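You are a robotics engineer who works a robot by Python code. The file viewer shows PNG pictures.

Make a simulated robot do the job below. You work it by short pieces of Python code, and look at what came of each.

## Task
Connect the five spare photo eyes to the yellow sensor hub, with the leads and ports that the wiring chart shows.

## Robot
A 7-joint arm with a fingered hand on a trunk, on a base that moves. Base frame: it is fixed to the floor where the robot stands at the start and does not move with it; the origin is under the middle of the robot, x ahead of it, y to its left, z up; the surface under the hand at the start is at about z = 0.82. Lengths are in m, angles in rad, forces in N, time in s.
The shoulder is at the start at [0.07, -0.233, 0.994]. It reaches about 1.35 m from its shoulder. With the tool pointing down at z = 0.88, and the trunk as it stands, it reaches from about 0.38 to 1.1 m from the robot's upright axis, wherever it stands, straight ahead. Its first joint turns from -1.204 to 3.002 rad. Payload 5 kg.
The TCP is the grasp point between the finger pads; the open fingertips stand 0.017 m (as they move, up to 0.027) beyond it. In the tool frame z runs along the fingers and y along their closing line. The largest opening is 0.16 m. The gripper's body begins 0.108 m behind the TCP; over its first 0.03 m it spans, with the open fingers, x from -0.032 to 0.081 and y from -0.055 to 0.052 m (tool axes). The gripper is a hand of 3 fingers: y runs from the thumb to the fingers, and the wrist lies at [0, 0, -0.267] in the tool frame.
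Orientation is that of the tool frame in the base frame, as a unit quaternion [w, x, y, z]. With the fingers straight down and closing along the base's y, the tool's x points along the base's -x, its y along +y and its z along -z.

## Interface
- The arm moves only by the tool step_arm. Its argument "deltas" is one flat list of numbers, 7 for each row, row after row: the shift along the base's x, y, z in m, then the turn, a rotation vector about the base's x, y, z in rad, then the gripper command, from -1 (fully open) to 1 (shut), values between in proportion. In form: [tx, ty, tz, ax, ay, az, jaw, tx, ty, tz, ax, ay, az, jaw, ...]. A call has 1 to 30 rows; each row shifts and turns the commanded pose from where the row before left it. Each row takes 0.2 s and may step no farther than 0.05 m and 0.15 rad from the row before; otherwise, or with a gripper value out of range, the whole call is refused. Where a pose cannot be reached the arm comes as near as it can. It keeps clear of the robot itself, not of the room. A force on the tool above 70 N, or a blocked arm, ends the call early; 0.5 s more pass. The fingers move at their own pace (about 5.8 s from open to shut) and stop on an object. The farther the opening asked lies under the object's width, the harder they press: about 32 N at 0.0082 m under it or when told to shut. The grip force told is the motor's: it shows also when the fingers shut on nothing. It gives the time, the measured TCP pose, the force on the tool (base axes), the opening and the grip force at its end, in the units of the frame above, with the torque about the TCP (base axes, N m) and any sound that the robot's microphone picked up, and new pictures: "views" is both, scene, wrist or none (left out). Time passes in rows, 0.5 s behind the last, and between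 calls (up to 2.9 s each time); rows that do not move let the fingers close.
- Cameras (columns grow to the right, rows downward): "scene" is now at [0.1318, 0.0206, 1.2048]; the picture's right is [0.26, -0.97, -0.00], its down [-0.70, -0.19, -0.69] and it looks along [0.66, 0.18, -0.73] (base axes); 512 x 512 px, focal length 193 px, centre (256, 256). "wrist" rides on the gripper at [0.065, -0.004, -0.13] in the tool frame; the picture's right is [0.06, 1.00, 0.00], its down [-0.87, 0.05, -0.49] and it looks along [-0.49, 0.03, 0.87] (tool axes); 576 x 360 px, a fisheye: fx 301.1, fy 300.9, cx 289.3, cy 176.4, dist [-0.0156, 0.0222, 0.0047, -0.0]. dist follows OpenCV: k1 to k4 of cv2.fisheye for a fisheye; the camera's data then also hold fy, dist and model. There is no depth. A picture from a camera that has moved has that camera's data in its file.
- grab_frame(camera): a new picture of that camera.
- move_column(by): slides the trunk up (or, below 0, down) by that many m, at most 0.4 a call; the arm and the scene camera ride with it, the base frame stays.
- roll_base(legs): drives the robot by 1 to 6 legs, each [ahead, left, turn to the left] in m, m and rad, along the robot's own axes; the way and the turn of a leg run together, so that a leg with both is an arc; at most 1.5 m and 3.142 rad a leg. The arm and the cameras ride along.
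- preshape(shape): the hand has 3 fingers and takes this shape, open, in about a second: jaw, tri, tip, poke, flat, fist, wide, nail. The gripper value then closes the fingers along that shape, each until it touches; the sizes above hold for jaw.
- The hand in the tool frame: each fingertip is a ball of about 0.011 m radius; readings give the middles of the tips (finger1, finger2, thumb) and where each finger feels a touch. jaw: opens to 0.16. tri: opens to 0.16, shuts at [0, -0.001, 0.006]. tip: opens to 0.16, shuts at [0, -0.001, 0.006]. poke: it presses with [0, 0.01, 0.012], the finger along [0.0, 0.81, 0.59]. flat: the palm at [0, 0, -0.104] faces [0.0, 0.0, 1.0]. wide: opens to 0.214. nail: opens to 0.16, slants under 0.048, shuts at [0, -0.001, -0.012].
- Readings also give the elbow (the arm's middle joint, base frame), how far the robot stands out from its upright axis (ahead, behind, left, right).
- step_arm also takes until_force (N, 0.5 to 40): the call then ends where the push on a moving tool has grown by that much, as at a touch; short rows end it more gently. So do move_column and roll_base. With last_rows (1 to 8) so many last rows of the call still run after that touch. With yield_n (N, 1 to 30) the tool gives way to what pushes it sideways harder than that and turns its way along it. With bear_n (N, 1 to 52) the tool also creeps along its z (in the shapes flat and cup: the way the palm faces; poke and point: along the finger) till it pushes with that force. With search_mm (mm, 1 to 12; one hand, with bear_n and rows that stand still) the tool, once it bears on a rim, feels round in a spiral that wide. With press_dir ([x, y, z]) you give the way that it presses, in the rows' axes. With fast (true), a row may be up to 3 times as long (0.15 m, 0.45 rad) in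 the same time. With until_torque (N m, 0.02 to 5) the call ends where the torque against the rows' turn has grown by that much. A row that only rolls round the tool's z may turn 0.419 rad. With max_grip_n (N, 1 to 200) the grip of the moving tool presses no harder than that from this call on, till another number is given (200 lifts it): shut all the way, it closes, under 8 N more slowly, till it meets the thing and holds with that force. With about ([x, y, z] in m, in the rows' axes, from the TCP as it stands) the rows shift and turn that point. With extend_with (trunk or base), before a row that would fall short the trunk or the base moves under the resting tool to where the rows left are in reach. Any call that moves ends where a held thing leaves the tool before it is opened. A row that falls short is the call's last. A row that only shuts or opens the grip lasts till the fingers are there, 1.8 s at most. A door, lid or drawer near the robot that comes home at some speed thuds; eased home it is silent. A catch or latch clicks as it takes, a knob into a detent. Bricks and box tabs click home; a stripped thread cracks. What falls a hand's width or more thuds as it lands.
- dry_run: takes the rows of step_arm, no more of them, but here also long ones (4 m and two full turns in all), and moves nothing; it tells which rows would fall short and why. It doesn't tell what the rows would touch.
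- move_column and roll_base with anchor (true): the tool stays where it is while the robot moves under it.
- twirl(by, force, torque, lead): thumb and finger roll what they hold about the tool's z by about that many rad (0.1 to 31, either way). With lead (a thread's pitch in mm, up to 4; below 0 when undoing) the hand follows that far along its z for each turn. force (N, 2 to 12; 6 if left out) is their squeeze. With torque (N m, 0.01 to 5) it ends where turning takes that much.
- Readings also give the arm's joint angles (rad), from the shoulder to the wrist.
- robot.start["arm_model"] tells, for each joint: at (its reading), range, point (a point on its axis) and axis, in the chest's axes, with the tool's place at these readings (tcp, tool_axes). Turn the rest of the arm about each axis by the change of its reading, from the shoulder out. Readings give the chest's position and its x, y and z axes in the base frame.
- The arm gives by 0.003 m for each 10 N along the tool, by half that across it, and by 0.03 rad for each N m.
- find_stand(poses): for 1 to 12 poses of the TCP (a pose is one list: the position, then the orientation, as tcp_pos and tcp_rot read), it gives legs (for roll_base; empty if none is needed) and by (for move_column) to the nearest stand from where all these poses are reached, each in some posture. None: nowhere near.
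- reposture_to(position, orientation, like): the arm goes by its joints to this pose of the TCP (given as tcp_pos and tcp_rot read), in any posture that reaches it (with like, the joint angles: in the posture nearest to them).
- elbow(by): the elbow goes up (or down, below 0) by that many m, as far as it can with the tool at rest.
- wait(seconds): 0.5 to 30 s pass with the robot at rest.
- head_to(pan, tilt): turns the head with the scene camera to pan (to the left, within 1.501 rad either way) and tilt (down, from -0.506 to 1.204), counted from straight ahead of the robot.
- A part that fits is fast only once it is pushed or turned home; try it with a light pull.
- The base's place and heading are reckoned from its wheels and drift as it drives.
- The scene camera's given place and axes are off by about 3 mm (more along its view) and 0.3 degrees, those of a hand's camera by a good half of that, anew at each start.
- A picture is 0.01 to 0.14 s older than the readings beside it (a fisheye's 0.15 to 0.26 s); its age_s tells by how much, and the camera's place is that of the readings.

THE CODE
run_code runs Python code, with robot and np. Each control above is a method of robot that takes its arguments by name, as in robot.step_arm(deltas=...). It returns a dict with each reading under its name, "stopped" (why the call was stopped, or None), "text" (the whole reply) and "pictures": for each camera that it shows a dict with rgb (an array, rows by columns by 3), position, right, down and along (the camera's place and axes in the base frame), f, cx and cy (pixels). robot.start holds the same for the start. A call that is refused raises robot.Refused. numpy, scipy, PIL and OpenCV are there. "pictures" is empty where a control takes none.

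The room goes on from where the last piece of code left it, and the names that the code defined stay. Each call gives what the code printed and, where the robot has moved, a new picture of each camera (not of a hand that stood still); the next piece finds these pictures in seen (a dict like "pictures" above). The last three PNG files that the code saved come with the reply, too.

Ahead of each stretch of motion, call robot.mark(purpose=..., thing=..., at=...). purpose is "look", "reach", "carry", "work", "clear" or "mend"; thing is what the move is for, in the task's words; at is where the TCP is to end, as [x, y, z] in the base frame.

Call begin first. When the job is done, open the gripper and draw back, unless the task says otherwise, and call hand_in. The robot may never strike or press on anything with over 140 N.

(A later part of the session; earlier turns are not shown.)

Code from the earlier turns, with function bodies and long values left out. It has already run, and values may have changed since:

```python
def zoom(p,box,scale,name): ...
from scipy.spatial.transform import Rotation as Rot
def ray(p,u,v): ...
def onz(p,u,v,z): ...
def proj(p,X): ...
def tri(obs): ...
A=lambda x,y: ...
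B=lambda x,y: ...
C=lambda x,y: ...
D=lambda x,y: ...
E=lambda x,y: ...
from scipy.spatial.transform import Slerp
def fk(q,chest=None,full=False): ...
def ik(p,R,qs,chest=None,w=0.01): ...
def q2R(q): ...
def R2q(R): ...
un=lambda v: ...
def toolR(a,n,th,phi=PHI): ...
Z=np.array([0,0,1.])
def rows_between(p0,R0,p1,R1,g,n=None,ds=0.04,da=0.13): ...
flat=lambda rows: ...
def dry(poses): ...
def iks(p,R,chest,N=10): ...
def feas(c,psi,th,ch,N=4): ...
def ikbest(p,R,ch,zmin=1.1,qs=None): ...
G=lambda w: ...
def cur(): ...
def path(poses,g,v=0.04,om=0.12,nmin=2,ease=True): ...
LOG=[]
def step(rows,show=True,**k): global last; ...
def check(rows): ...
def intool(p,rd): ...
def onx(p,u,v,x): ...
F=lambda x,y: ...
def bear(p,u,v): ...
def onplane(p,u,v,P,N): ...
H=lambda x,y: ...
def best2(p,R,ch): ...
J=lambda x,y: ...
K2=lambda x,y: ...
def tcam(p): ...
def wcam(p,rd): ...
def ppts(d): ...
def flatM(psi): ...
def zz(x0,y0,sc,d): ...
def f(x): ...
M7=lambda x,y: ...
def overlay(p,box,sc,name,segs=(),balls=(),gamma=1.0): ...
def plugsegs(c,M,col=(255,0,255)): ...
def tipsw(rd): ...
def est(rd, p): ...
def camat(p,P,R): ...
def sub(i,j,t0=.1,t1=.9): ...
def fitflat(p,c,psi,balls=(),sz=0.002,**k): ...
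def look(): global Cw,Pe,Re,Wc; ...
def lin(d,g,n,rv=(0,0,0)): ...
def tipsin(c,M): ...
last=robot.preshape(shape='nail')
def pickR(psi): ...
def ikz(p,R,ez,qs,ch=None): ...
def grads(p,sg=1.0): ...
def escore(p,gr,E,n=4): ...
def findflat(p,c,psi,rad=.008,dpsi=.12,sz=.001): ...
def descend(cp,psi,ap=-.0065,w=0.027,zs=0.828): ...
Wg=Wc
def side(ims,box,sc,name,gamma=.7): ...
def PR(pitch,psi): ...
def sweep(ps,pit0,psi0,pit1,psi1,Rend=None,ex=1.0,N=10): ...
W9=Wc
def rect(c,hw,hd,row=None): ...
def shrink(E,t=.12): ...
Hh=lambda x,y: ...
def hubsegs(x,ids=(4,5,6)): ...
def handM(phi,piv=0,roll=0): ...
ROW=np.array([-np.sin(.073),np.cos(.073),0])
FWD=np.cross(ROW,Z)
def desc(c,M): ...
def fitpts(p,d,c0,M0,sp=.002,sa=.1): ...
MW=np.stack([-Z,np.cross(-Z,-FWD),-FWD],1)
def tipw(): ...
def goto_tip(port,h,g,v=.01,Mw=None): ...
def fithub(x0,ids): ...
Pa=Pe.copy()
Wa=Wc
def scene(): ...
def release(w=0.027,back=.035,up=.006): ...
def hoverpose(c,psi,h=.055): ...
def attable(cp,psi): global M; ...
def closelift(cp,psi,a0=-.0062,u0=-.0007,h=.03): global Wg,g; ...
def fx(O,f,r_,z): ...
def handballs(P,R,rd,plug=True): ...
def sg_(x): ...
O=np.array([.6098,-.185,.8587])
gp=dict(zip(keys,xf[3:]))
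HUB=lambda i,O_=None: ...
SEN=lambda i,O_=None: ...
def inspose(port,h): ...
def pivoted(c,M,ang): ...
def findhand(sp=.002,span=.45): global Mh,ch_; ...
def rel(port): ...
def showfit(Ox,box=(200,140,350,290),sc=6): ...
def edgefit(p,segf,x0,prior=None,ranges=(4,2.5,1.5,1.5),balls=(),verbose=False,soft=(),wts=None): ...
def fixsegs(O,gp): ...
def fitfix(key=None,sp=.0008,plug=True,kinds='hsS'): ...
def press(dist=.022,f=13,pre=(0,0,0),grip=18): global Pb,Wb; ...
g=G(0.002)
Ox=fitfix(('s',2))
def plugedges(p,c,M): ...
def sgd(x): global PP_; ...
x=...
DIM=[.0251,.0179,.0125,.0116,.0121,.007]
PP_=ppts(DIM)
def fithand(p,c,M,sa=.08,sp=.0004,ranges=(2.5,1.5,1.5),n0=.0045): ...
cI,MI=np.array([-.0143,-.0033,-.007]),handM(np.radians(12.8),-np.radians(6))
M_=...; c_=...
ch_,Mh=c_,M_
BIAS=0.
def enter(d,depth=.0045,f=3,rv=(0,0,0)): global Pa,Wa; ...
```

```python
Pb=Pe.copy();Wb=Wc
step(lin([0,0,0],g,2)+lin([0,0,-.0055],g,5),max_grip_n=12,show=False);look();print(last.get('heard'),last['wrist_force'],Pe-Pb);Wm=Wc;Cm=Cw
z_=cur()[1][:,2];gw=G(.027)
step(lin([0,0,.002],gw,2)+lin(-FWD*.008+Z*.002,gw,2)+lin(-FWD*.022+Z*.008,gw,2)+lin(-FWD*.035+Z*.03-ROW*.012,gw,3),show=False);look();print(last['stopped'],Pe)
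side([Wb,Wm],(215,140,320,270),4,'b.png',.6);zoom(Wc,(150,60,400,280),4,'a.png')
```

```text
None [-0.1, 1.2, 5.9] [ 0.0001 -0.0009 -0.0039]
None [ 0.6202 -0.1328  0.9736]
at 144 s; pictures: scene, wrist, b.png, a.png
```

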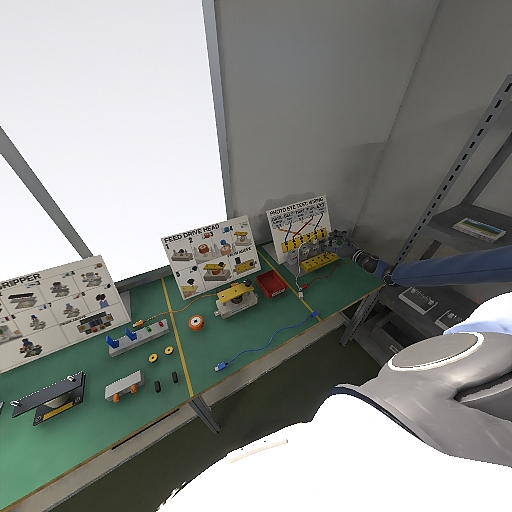

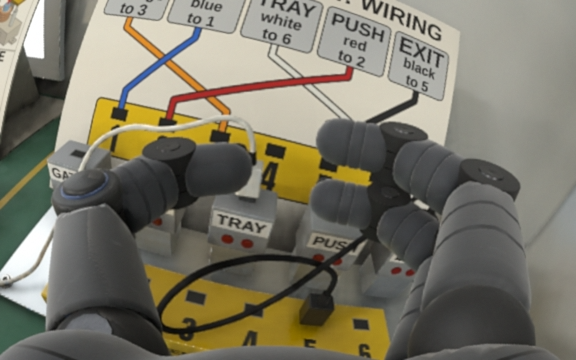

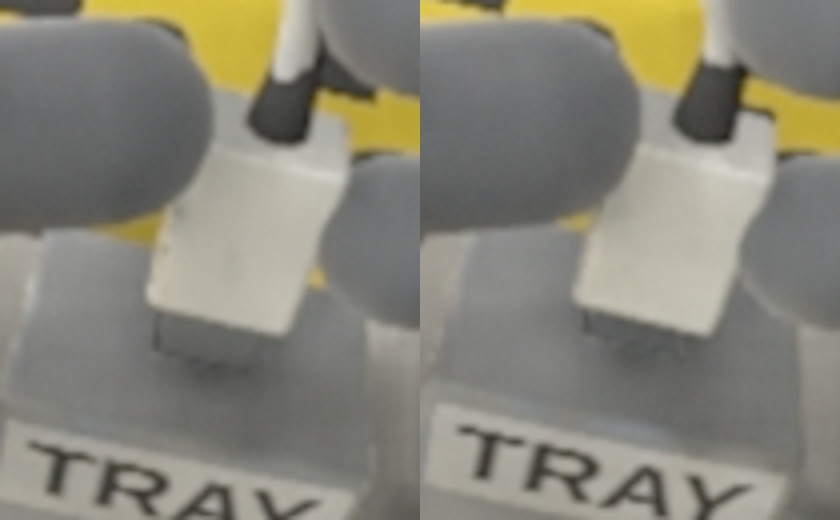

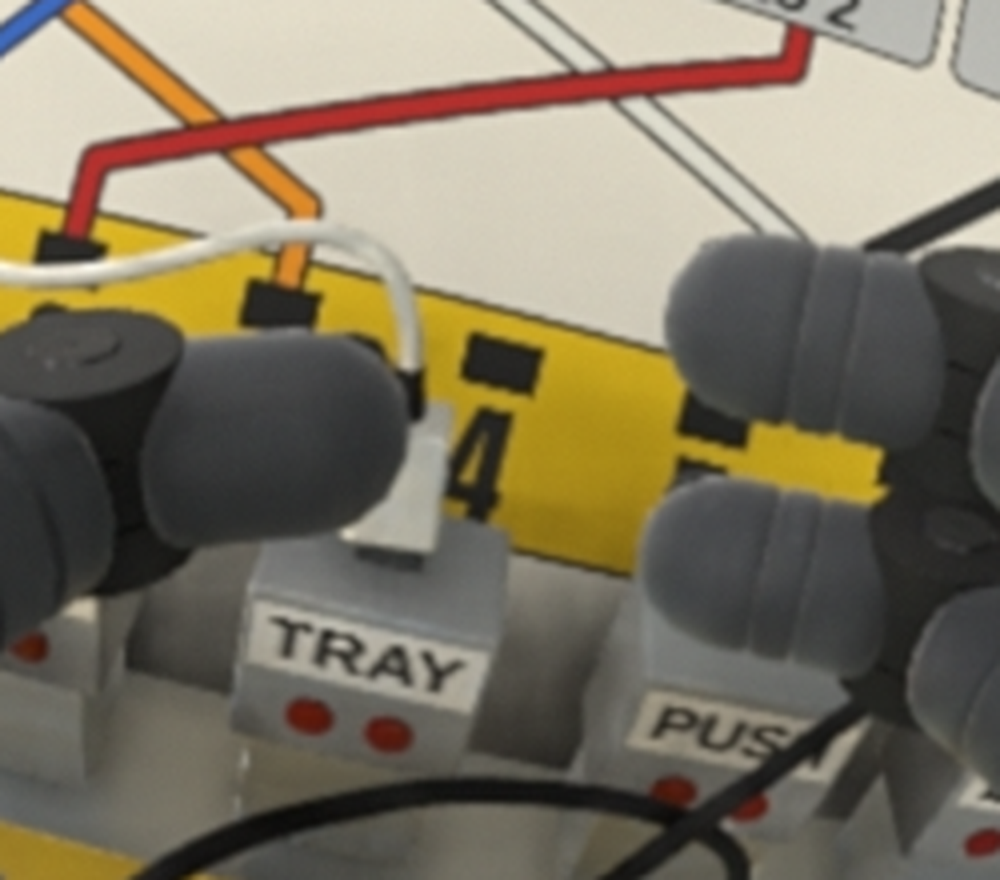

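```python
Wst=Cw
def R1(lean=4):return Rot.from_rotvec(-ROW*np.radians(lean)).as_matrix()@np.stack([ROW,FWD,-Z],1)
print(R1()[:,2])
robot.mark(purpose='reach',thing='white plug, from above',at=list(SEN(2)+[0,0,.031]))
Rm=Slerp([0,1],Rot.from_matrix([cur()[1],R1(8)]))(.35).as_matrix()
hov=SEN(2)+[0,0,.08]-FWD*.004
print(dry([([.61,-.13,1.04],Rm),(hov,R1(8)),(SEN(2)+[0,0,.031],R1()),(SEN(2)+[0,0,.07],R1(8)),(HUB(6)+[0,0,.13],R1(8)),(HUB(6)+[0,0,.026],R1())]))
rows=path([([.61,-.13,1.04],Rm)],G(.027),v=.02,om=.13)
if check(rows):
    step(rows,show=False);last=robot.preshape(shape='tip')
    rows=path([([.64,-.125,1.03],Slerp([0,1],Rot.from_matrix([Rm,R1(8)]))(.7).as_matrix()),(hov,R1(8))],G(.03),v=.01,om=.075);print(len(rows))
    if check(rows):
        step(rows);look()
        overlay(Cw,(180,100,400,300),4,'a.png',plugsegs(SEN(2)+[0,0,.0178],MW),gamma=.8)
```

```text
[ 0.0696  0.0051 -0.9976]
every row is in reach
fingertips at the last pose, as now bent (base frame): [[0.635, -0.211, 0.898], [0.637, -0.241, 0.899], [0.587, -0.23, 0.896]]
20
t: 151.8
tcp_pos: [0.6684, -0.1169, 0.9817]
tcp_rot: [0.045, 0.679, 0.731, 0.048]
wrist_force: [0.4, -0.9, 0.0]
moment: [0.03, -0.02, 0.03]
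width: 0.0298
finger_force: 0.0
fingertips: [[0.0151, 0.0246, 0.0061], [-0.0152, 0.0247, 0.0067], [-0.0008, -0.0269, 0.0052]]
joint angles: [1.515, 1.21, -1.48, 1.34, -1.47, -0.044, 1.632]
elbow: [0.1918, -0.1383, 1.335]
joints allow a turn about the tool's z of: [1.396, -4.712]
chest position: [-0.1159, 0.595, 1.3446]
at 152 s; pictures: scene, wrist, a.png
```

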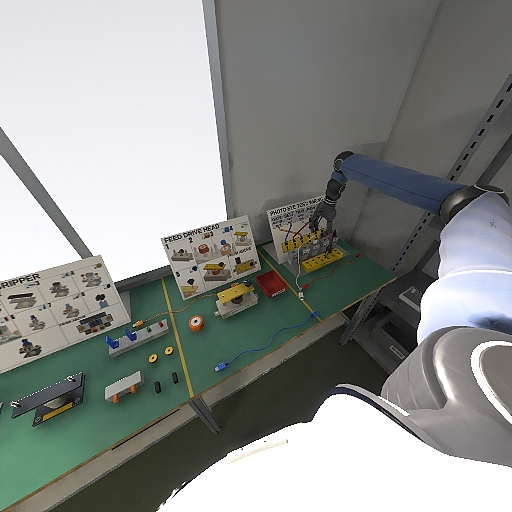

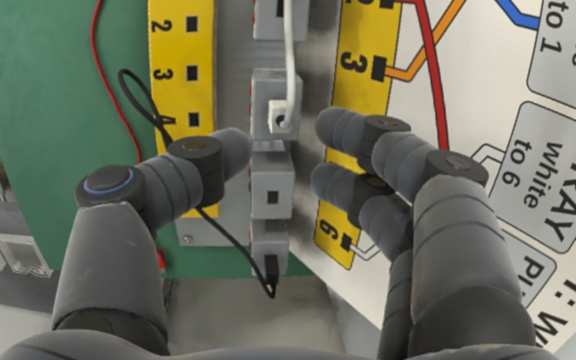

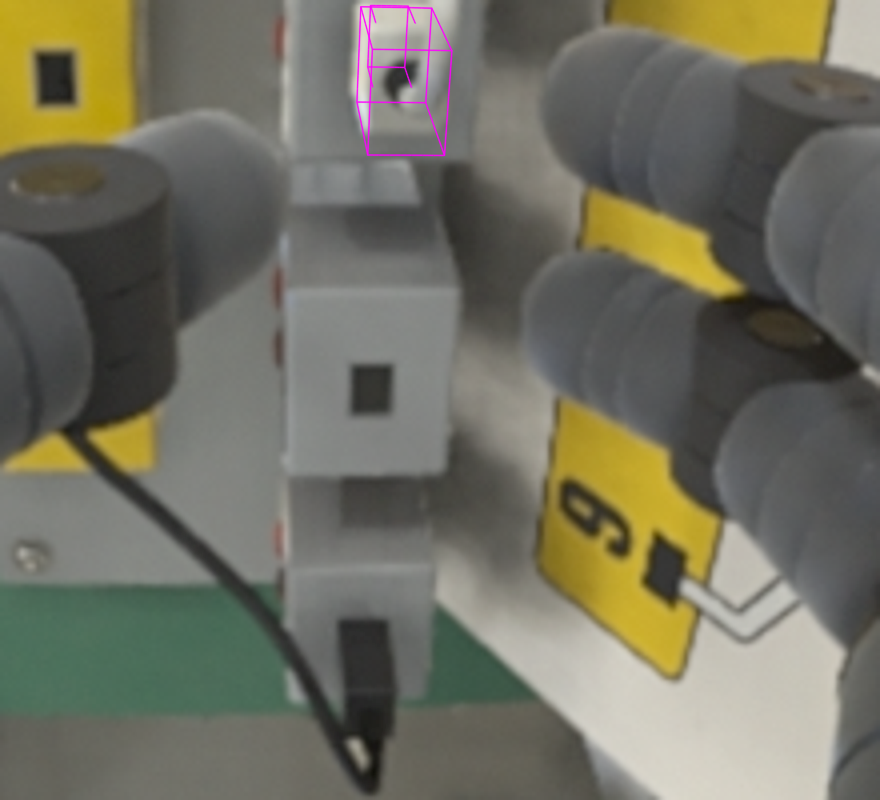

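```python
Ox=fitfix(None,sp=.003,plug=False)
Wtop=Cw
overlay(Cw,(235,60,325,220),7,'a.png',plugsegs(SEN(2,Ox)+[0,0,.0178],MW)[:12]+[(e[0],e[1],(255,0,0)) for k,e in fixsegs(Ox,gp)],gamma=1)
zoom(Wc,(255,88,305,143),18,'b.png')
```

```text
n 107 rms 0.4
O [ 0.6088 -0.185   0.8584]
at 152 s; pictures: a.png, b.png
```

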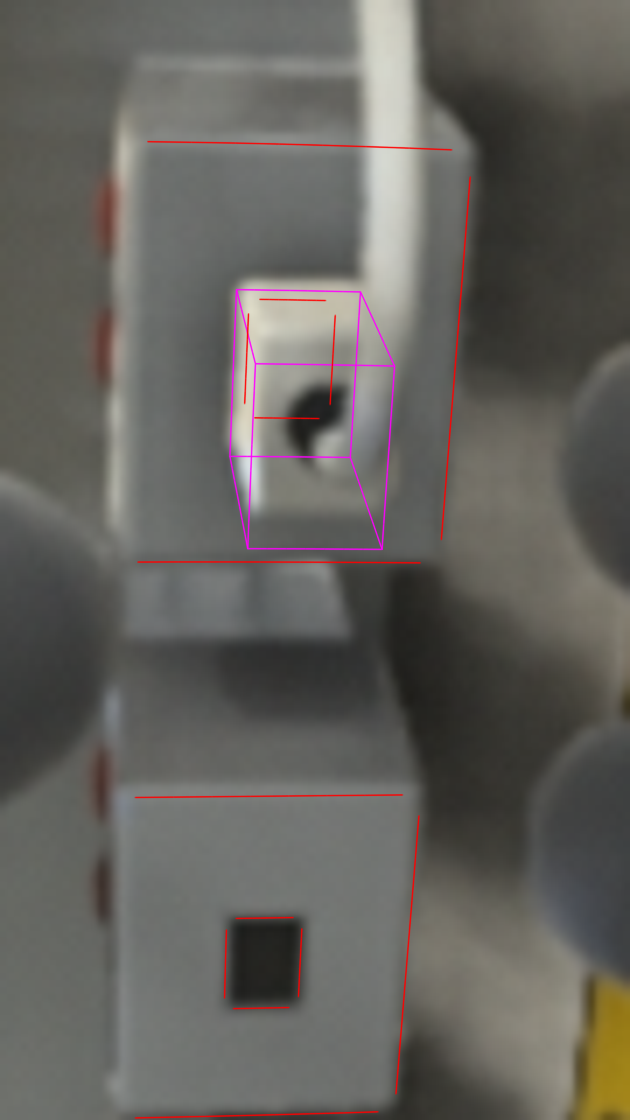

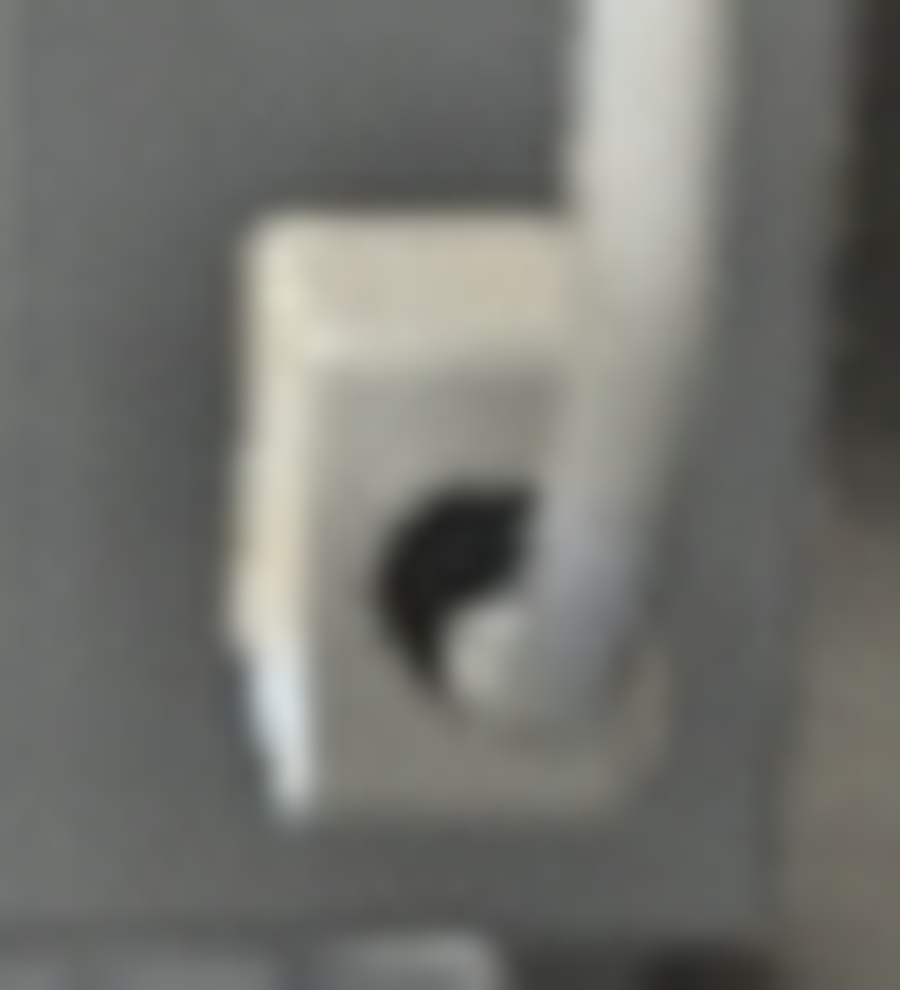

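```python
def goto(P,R,g,v=.012,om=.06,**k):
    P0,R0=cur();step(path([(P0+np.array(P)-Pe,R@Re.T@R0)],g,v=v,om=om),show=False,**k);look();print(last['stopped'],last['wrist_force'],Pe)
BC=np.array([0,-.0007,.0057])
ctr=SEN(2,Ox)+ROW*.0022+Z*.0248
goto(ctr-R1()@BC,R1(),G(.022))
Ox=fitfix(None,sp=.003,plug=False)
Mt=Rot.from_rotvec(-FWD*.07).as_matrix()@MW;cw=SEN(2,Ox)+ROW*.0017+Z*.0178
overlay(Cw,(215,100,345,220),7,'a.png',plugsegs(cw,Mt)[:12],gamma=.8);print(tipsin(cw,Mt),last.get('touch'))
```

```text
None [-0.3, 1.1, 0.8] [ 0.6724 -0.1158  0.932 ]
n 112 rms 0.44
O [ 0.6088 -0.1858  0.8592]
[[-0.0089  0.0148 -0.0226]
 [-0.0064 -0.0146 -0.0212]
 [-0.0054 -0.      0.0215]] None
at 153 s; pictures: scene, wrist, a.png
```

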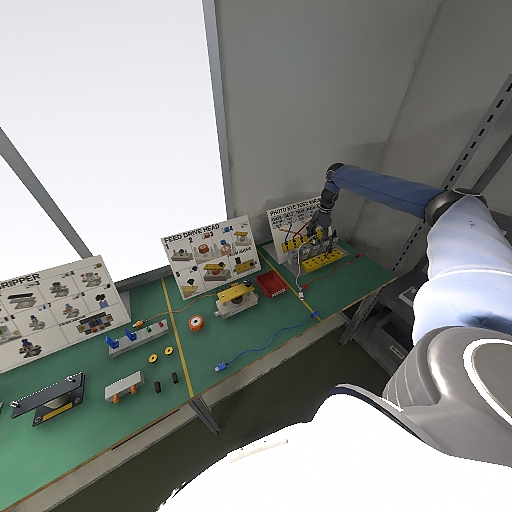

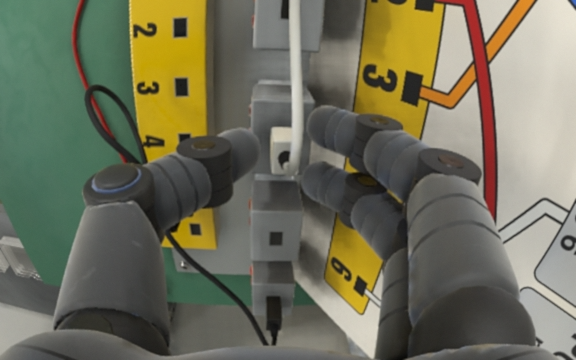

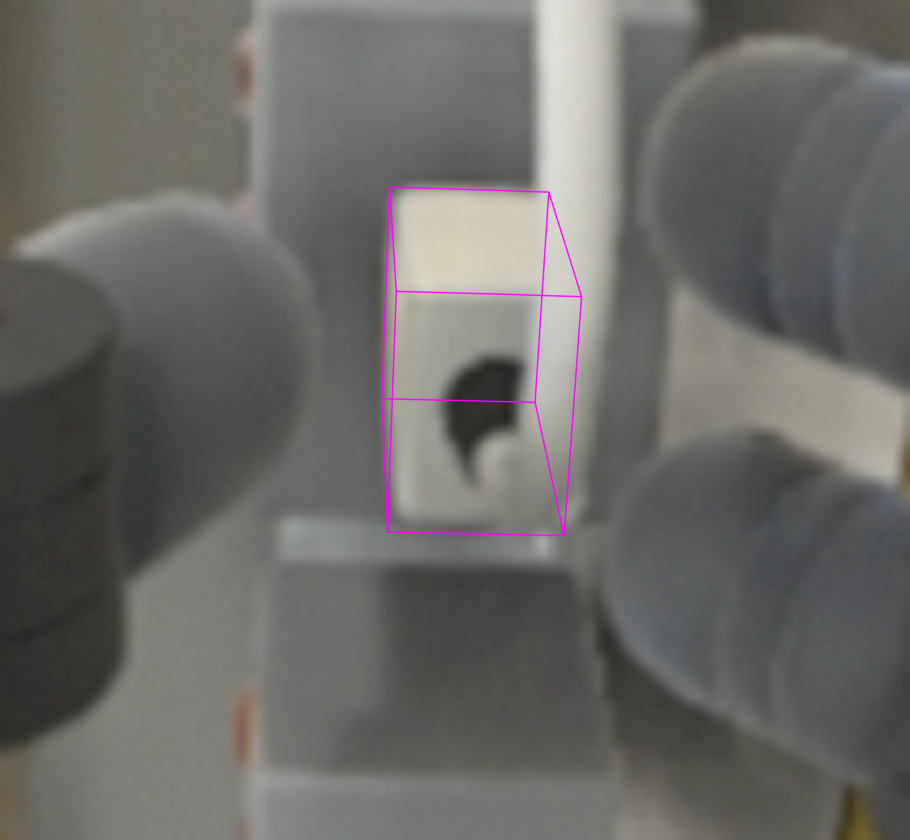

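```python
Wa=Wc;g=1.0
step(lin([0,0,-.0015],G(.016),2)+lin([0,0,0],g,5),max_grip_n=14);look();Wb=Wc
if last.get('touch') and all(t is not None for t in last['touch']) and last['width']>.003:
    robot.mark(purpose='carry',thing='white lead to hub port 6',at=list(HUB(6)+[0,0,.025]))
    step(lin([0,0,.012],g,6)+lin([0,0,.02],g,4),until_force=14);look()
side([Wa,Wb,Wc],(240,95,330,205),5,'a.png',.8)
```

```text
t: 155.8
tcp_pos: [0.6731, -0.1163, 0.9304]
tcp_rot: [0.026, 0.68, 0.733, 0.025]
wrist_force: [0.3, 0.3, -1.2]
mean force: [-0.48, -0.42, -0.21]
moment: [-0.02, 0.01, -0.03]
width: 0.0081
finger_force: 14.0
fingertips: [[0.0155, 0.0139, 0.0063], [-0.0147, 0.0128, 0.0055], [0.0, -0.0142, 0.0041]]
touch: [[0.0102, 0.0079, 0.0044], [-0.0091, 0.0086, 0.0062], [-0.0004, -0.0052, 0.0056]]
joint angles: [1.496, 1.159, -1.564, 1.274, -1.424, -0.024, 1.62]
elbow: [0.217, -0.125, 1.3298]
joints allow a turn about the tool's z of: [1.396, -4.712]
chest position: [-0.1147, 0.5947, 1.3468]
t: 158.5
tcp_pos: [0.6729, -0.1142, 0.9633]
tcp_rot: [0.027, 0.679, 0.733, 0.027]
wrist_force: [0.7, 0.3, -0.6]
moment: [-0.01, -0.03, 0.0]
width: 0.008
finger_force: 14.4
fingertips: [[0.0155, 0.0139, 0.0063], [-0.0147, 0.0128, 0.0055], [0.0, -0.0142, 0.0041]]
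touch: [[0.0105, 0.008, 0.0055], [-0.0082, 0.0083, 0.0057], [-0.0003, -0.0055, 0.0052]]
joint angles: [1.599, 1.162, -1.656, 1.292, -1.438, 0.012, 1.635]
elbow: [0.2146, -0.1264, 1.3519]
joints allow a turn about the tool's z of: [1.396, -4.712]
chest position: [-0.1156, 0.5954, 1.3486]
at 159 s; pictures: scene, wrist, a.png
```

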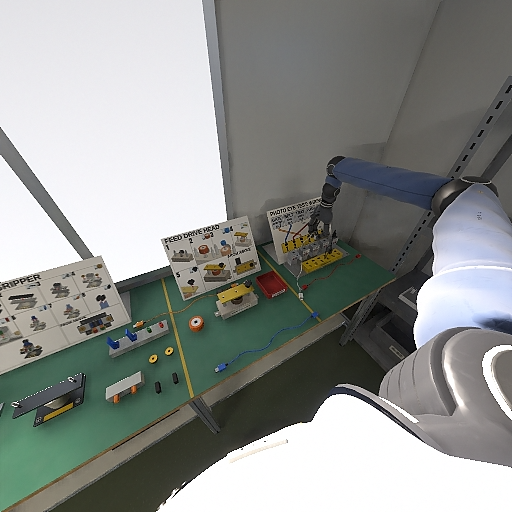

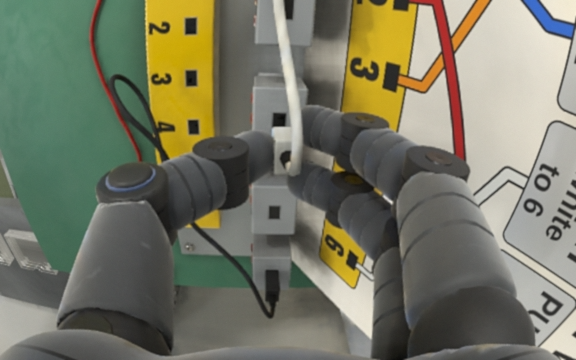

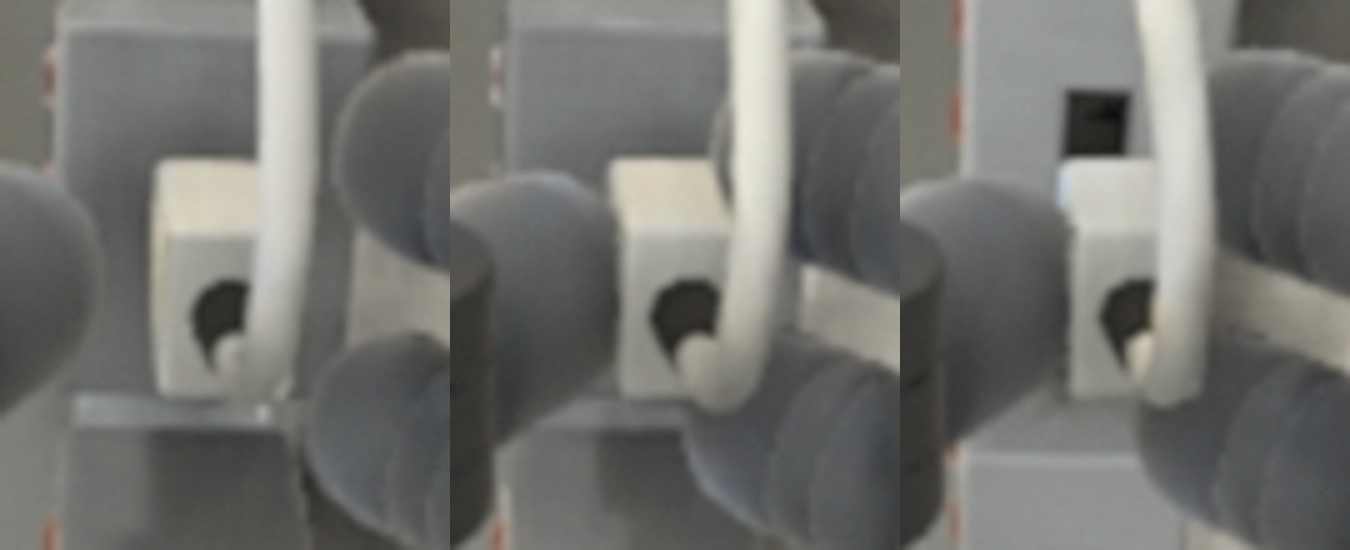

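```python
Cl=Cw;Ll=last;Lb=LOG[-2];Pg,Rg=est(Lb,Wb);Cg=camat(Wb,Pg,Rg)
def fitsel(C,sel,P,R,rd,sz=.0008):
    return edgefit(C,lambda x:[e for k,e in fixsegs(x,gp) if k in sel],O,prior=lambda x:(x-O)/[.004,.004,sz],balls=handballs(P,R,rd,False),ranges=(4,2,1.5))
for C_,P_,R_,rd in((Cg,Pg,Rg,Lb),(Cl,Pe,Re,last)):
    print(fitsel(C_,[('h',2),('h',3)],P_,R_,rd,.0001),fitsel(C_,[('s',3)],P_,R_,rd,.0001),fitsel(C_,[('s',3),('h',2),('h',3)],P_,R_,rd,.01))
Q=lambda x,y:(240+(x-900)/5-.5,95+y/5-.5)
print('tray port corners',[onz(Cl,*Q(*q),SEN(2)[2])-SEN(2) for q in[(1064,90),(1131,92)]])
def ffx(X):d=np.array(X)-O;return np.array([d@FWD,d@ROW,d[2]])
def curve3(Ca,pa,Cb,pb):
    pb=np.array(pb,float);pb=np.concatenate([np.linspace(pb[i],pb[i+1],30) for i in range(len(pb)-1)]);out=[]
    for q in pa:
        r_=[tri([(Ca,*q),(Cb,*w)]) for w in pb];b=min(r_,key=lambda x:x[1][0]);out.append(np.r_[ffx(b[0]),b[1][0]])
    return np.array(out)
print(curve3(Cl,[(194,225),(210,240),(230,258),(248,278),(258,298)],Wst,[(366,238),(340,254),(310,277),(275,300),(240,317),(200,329)]))
```

```text
[ 0.6091 -0.1858  0.8587] [ 0.6097 -0.1857  0.8587] [ 0.6093 -0.1858  0.8588]
[ 0.6093 -0.1853  0.8587] [ 0.6101 -0.1852  0.8587] [ 0.6096 -0.1851  0.8593]
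tray port corners [array([-0.0046,  0.0057,  0.    ]), array([0.0043, 0.0064, 0.    ])]
[[ 0.0105 -0.0039  0.0717  0.    ]
 [ 0.0208 -0.0156  0.0713  0.0017]
 [ 0.033  -0.0275  0.067   0.0093]
 [ 0.0435 -0.0372  0.0671  0.0182]
 [ 0.0471 -0.0406  0.0744  0.0268]]
at 159 s; pictures: none, as the robot has not moved
```

```python
gp['sx']=.0686
Og=np.array([.6092,-.1856,.8587])
Mt=Rot.from_rotvec(-FWD*.065+ROW*.03).as_matrix()@MW
print(Mt[:,0]@FWD,Mt[:,0]@ROW)
mid=SEN(2,Og)-Z*.0035
cw=mid-Mt[:,0]*(.0249-.0035)
ch_,Mh=Rg.T@(cw-Pg),Rg.T@Mt;print(ch_,ch_+Mh[:,0]*.0249)
overlay(tcam(Wc),(240,95,330,205),6,'b.png',plugsegs(ch_,Mh),gamma=.8)
Sx=scene();zoom(Sx,(280,250,340,310),14,'a.png')
for q in[(301.3,295),(303.8,286.2)]:print(onz(Sx,*q,.828))
```

```text
-0.02997438156560505 -0.06494449339214427
[ 0.0001 -0.0004  0.0105] [-0.0014 -0.0029  0.0352]
[0.447  0.1173 0.828 ]
[0.4869 0.0739 0.828 ]
at 159 s; pictures: b.png, a.png
```

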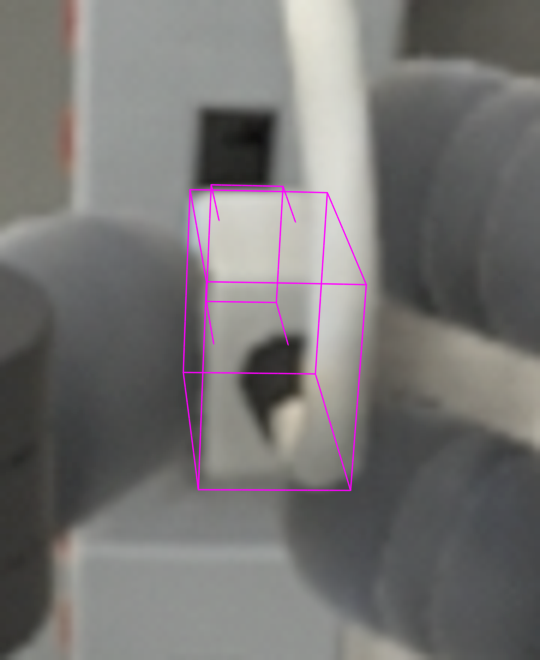

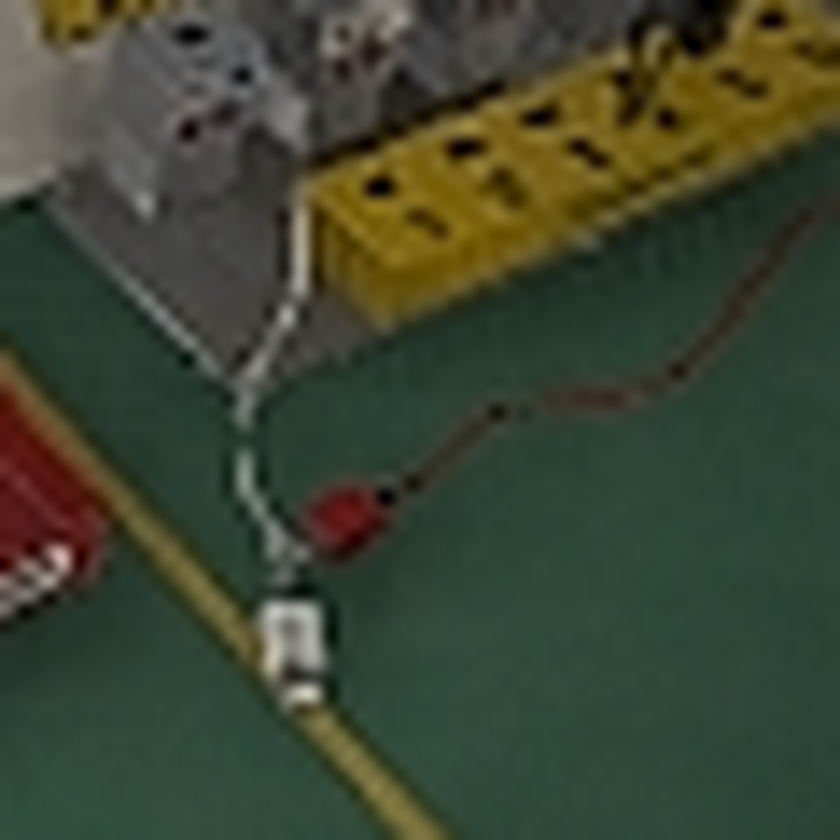

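```python
Rf=Rot.from_rotvec(FWD*.045).as_matrix()@R1(4)
tipT=ch_+Mh[:,0]*.0249
at=lambda port,f,h,R=None:port+FWD*f+Z*h-(Rf if R is None else R)@tipT
lean=lambda v,an:Rot.from_rotvec(np.cross(-Z,un(v))*an).as_matrix()
poses=[([.62,-.125,.995],R1(10)),([.47,-.19,.985],lean([.6,-.8,0],.25)@R1(4)),([.41,-.30,.96],lean([.6,-.8,0],.2)@R1(4)),([.52,-.27,.95],R1(8)),(at(HUB(6),-.022,.024),Rf)]
rows=path(poses,g,v=.022,om=.08);print(len(rows))
if check(rows):
    step(rows);look();Ox=fitfix(None,sp=.003,plug=False);d=rel(HUB(6,Ox))
    overlay(Cw,(180,40,400,260),4,'a.png',[(e[0],e[1],(255,0,0)) for k,e in fixsegs(Ox,gp)]+plugsegs(Pe+Re@ch_,Re@Mh),gamma=.8)
    zoom(scene(),(280,240,360,320),10,'b.png')
```

```text
32
t: 165.9
tcp_pos: [0.5899, -0.23, 0.9174]
tcp_rot: [0.007, 0.682, 0.73, 0.04]
wrist_force: [-1.1, 0.1, 0.4]
moment: [0.0, 0.05, -0.01]
width: 0.0071
finger_force: 13.9
fingertips: [[0.0155, 0.0139, 0.0063], [-0.0147, 0.0128, 0.0055], [0.0, -0.0142, 0.0041]]
touch: [[0.0099, 0.0082, 0.0042], [-0.008, 0.0077, 0.0064], [-0.0003, -0.0046, 0.0052]]
joint angles: [1.724, 1.285, -1.932, 1.222, -1.316, 0.157, 1.461]
elbow: [0.1482, -0.1536, 1.3581]
joints allow a turn about the tool's z of: [1.571, -4.538]
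chest position: [-0.1164, 0.594, 1.3422]
n 50 rms 0.28
O [ 0.61   -0.1848  0.8571]
tip-port fwd,row,up [-0.0232 -0.0015  0.0249] tilt fwd,row [-2. -1.]
at 166 s; pictures: scene, wrist, a.png, b.png
```

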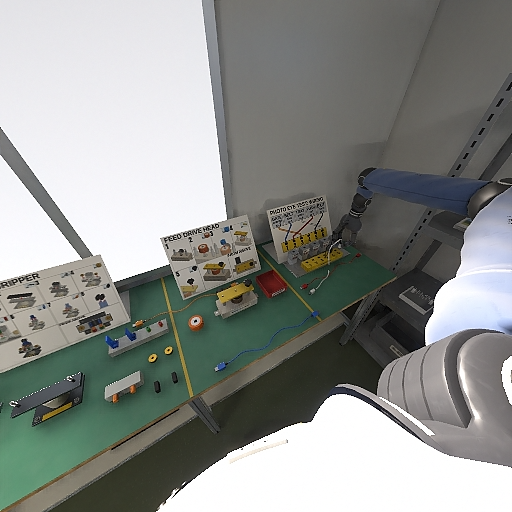

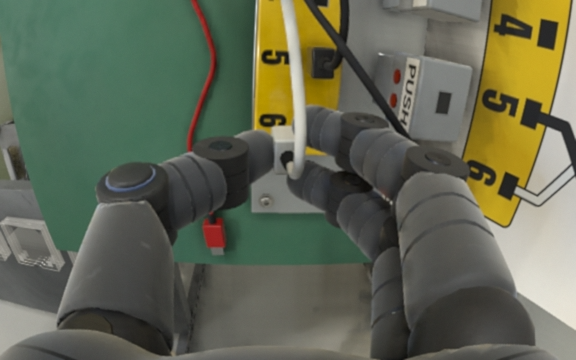

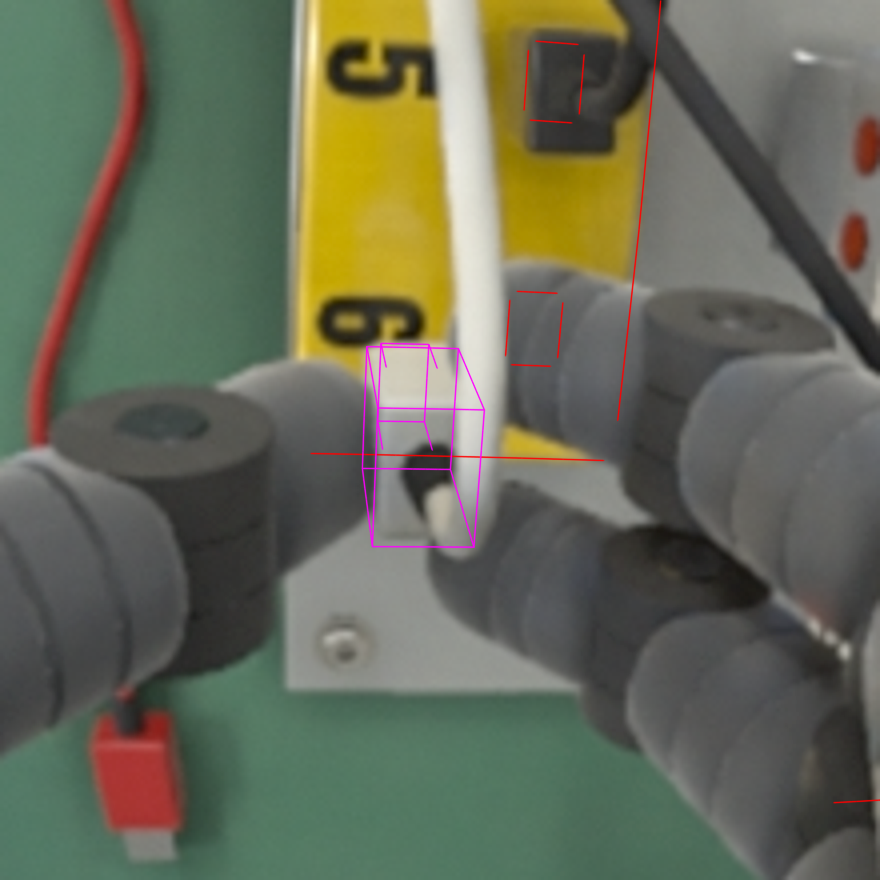

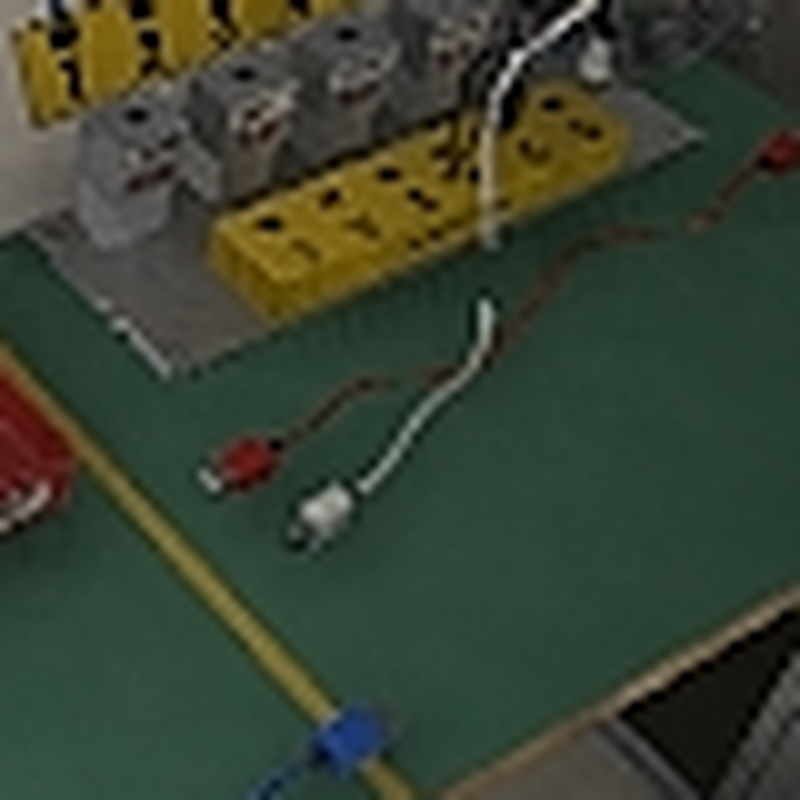

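```python
goto(at(HUB(6,(Ox+O)/2),0,.012),Rf,g,v=.008)
Ox=fitfix(('s',3),sp=.0015,plug=False);d=rel(HUB(6,Ox))
overlay(Cw,(240,85,330,195),8,'a.png',[(e[0],e[1],(255,0,0)) for k,e in fixsegs(Ox,gp)]+plugsegs(Pe+Re@ch_,Re@Mh)[:12],gamma=.8)
```

```text
None [0.0, -1.0, -0.2] [ 0.6135 -0.2272  0.9054]
n 54 rms 0.36
O [ 0.6096 -0.1852  0.8582]
tip-port fwd,row,up [0.0003 0.0001 0.0118] tilt fwd,row [-1.9 -0.9]
at 167 s; pictures: scene, wrist, a.png
```

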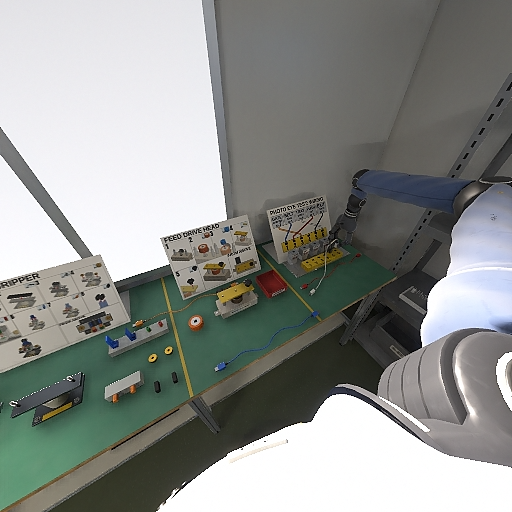

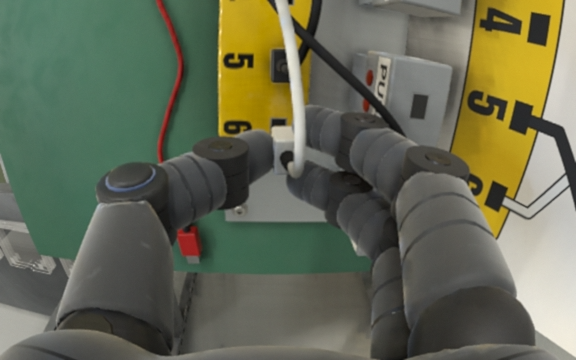

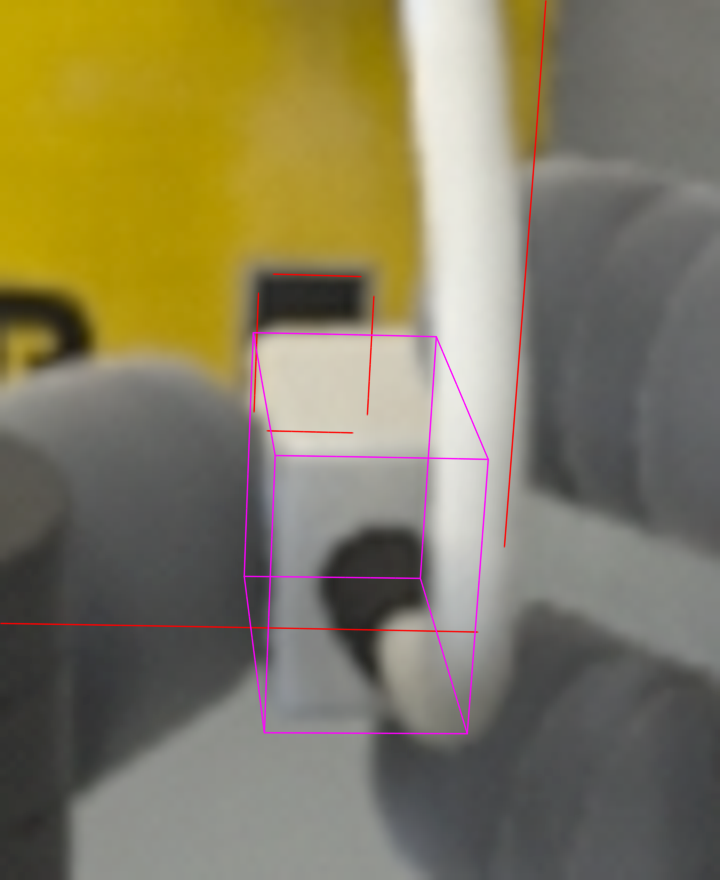

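```python
robot.mark(purpose='work',thing='white plug into hub port 6',at=list(Pe-[0,0,.024]))
Pa=Pe.copy();Wa=Wc
step(lin(-FWD*.0008-ROW*.0004-Z*.008,g,3)+lin([0,0,-.009],g,9),until_force=3.5);look();print(Pe-Pa)
side([Wa,Wc],(240,85,330,195),5,'a.png',.8)
```

```text
t: 170.6
tcp_pos: [0.6135, -0.2284, 0.8899]
tcp_rot: [0.006, 0.683, 0.729, 0.041]
wrist_force: [-3.1, -0.2, 0.5]
moment: [0.02, 0.01, -0.04]
width: 0.0074
finger_force: 14.3
fingertips: [[0.0155, 0.0139, 0.0063], [-0.0154, 0.0119, 0.0058], [0.0, -0.0142, 0.0041]]
touch: [[0.0095, 0.0082, 0.0053], [-0.0081, 0.0074, 0.0057], [0.0004, -0.0053, 0.0044]]
joint angles: [1.662, 1.232, -1.925, 1.152, -1.271, 0.183, 1.454]
elbow: [0.1765, -0.1456, 1.3476]
joints allow a turn about the tool's z of: [1.571, -4.538]
chest position: [-0.1163, 0.5942, 1.3422]
stopped in row 12: the force on the tool changed by as much as was asked; the commanded pose now lies on the row's line, as far along as the tool got
[ 0.0003 -0.0009 -0.0155]
at 171 s; pictures: scene, wrist, a.png
```

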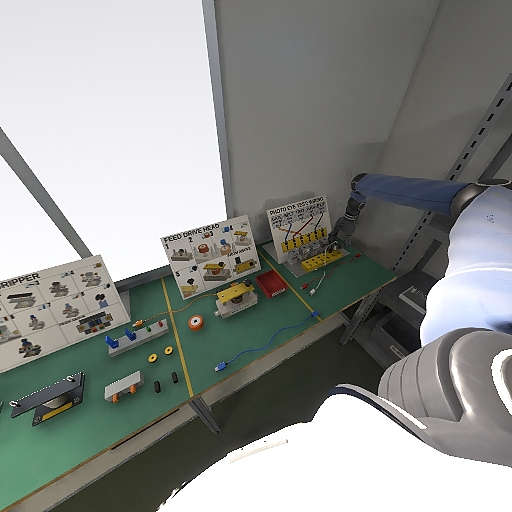

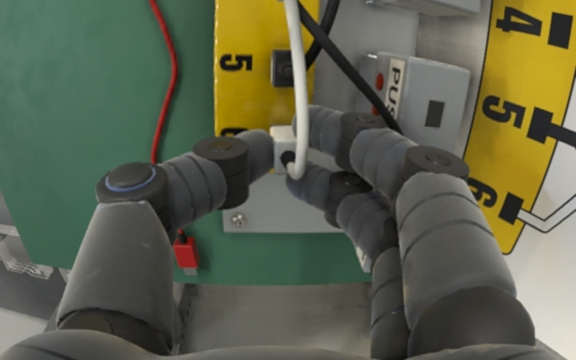

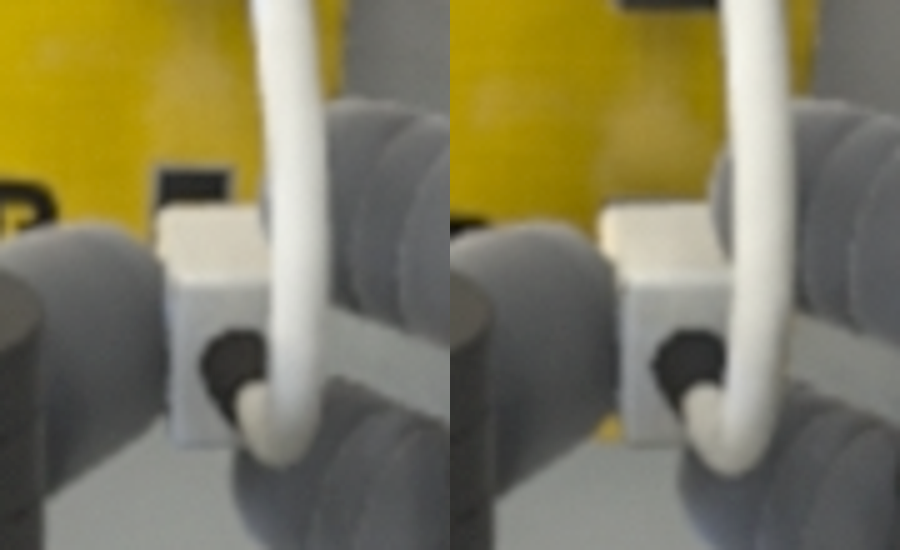

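```python
ok=press(dist=.019,pre=-FWD*.0018,grip=20);print(ok,Pe)
side([Wb,Wc],(230,45,340,195),4,'b.png',.8)
```

```text
heard None stopped in row 13: the force on the tool changed by as much as was asked; the commanded pose now lies on the row's line, as far along as the tool got [0.3, -0.6, 1.3] 0.0077 19.9 moved [-0.0024  0.0005 -0.0049] [[0.0096, 0.0089, 0.0054], [-0.0084, 0.0095, 0.0065], [-0.0009, -0.0053, 0.0047]]
False [ 0.6115 -0.2276  0.8849]
at 174 s; pictures: scene, wrist, b.png
```

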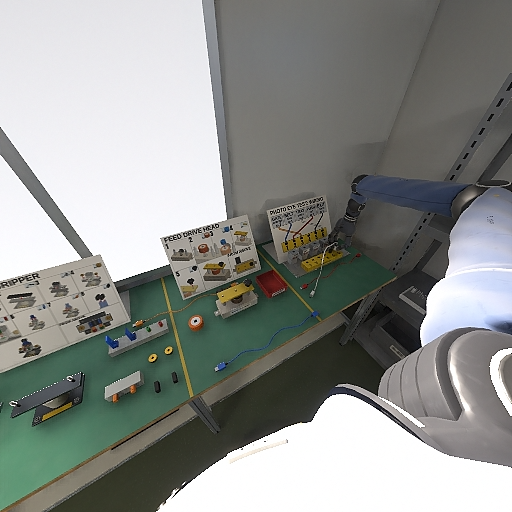

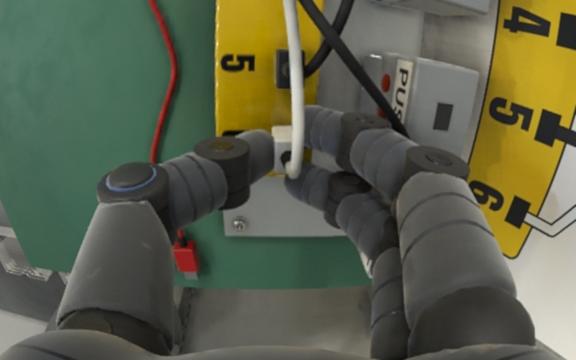

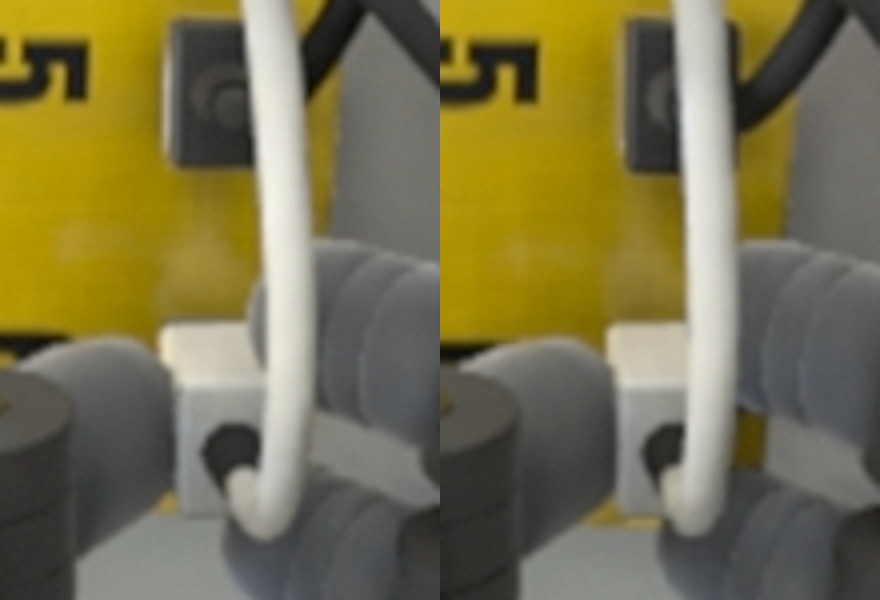

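```python
def press(dist=.022,f=18,pre=None,grip=22):
    global Wb,Pb
    Wb=Wc;Pb=Pe.copy()
    step((lin(np.array(pre,float),g,3) if pre is not None else [])+lin([0,0,-dist],g,int(round(dist/.0013))),max_grip_n=grip,until_force=f,show=False)
    h=last.get('heard');look();print('heard',h,last['stopped'],last['wrist_force'],last['width'],last['finger_force'],'moved',Pe-Pb,Pe,last.get('touch'))
    ims=[Wb,Wc];ok=bool(h) and 'snap' in str(h)
    if ok:
        P_=Pe.copy();up=.005+max(0,last['wrist_force'][2])*.0005
        step(lin([0,0,up],g,int(up/.0008)),until_force=3,show=False);look();ims.append(Wc)
        print('pull:',last['stopped'],last.get('heard'),Pe-P_,last['wrist_force']);ok=bool(last['stopped'])
    side(ims,(225,110,315,270),4,'b.png',.6);return ok
ok=press(dist=.015,f=20,grip=26);print(ok)
```

```text
heard snap stopped in row 12: the force on the tool changed by as much as was asked; the commanded pose now lies on the row's line, as far along as the tool got [-2.1, -0.5, 2.3] 0.0068 26.1 moved [-0.0005 -0.0009 -0.0055] [ 0.611  -0.2285  0.8795] [[0.0106, 0.0086, 0.004], [-0.0084, 0.0075, 0.0049], [0.0005, -0.0031, 0.0046]]
pull: stopped in row 2: the force on the tool changed by as much as was asked; the commanded pose now lies on the row's line, as far along as the tool got None [-0.0003  0.0004  0.0002] [-2.3, -1.2, 0.2]
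True
at 178 s; pictures: scene, wrist, b.png
```

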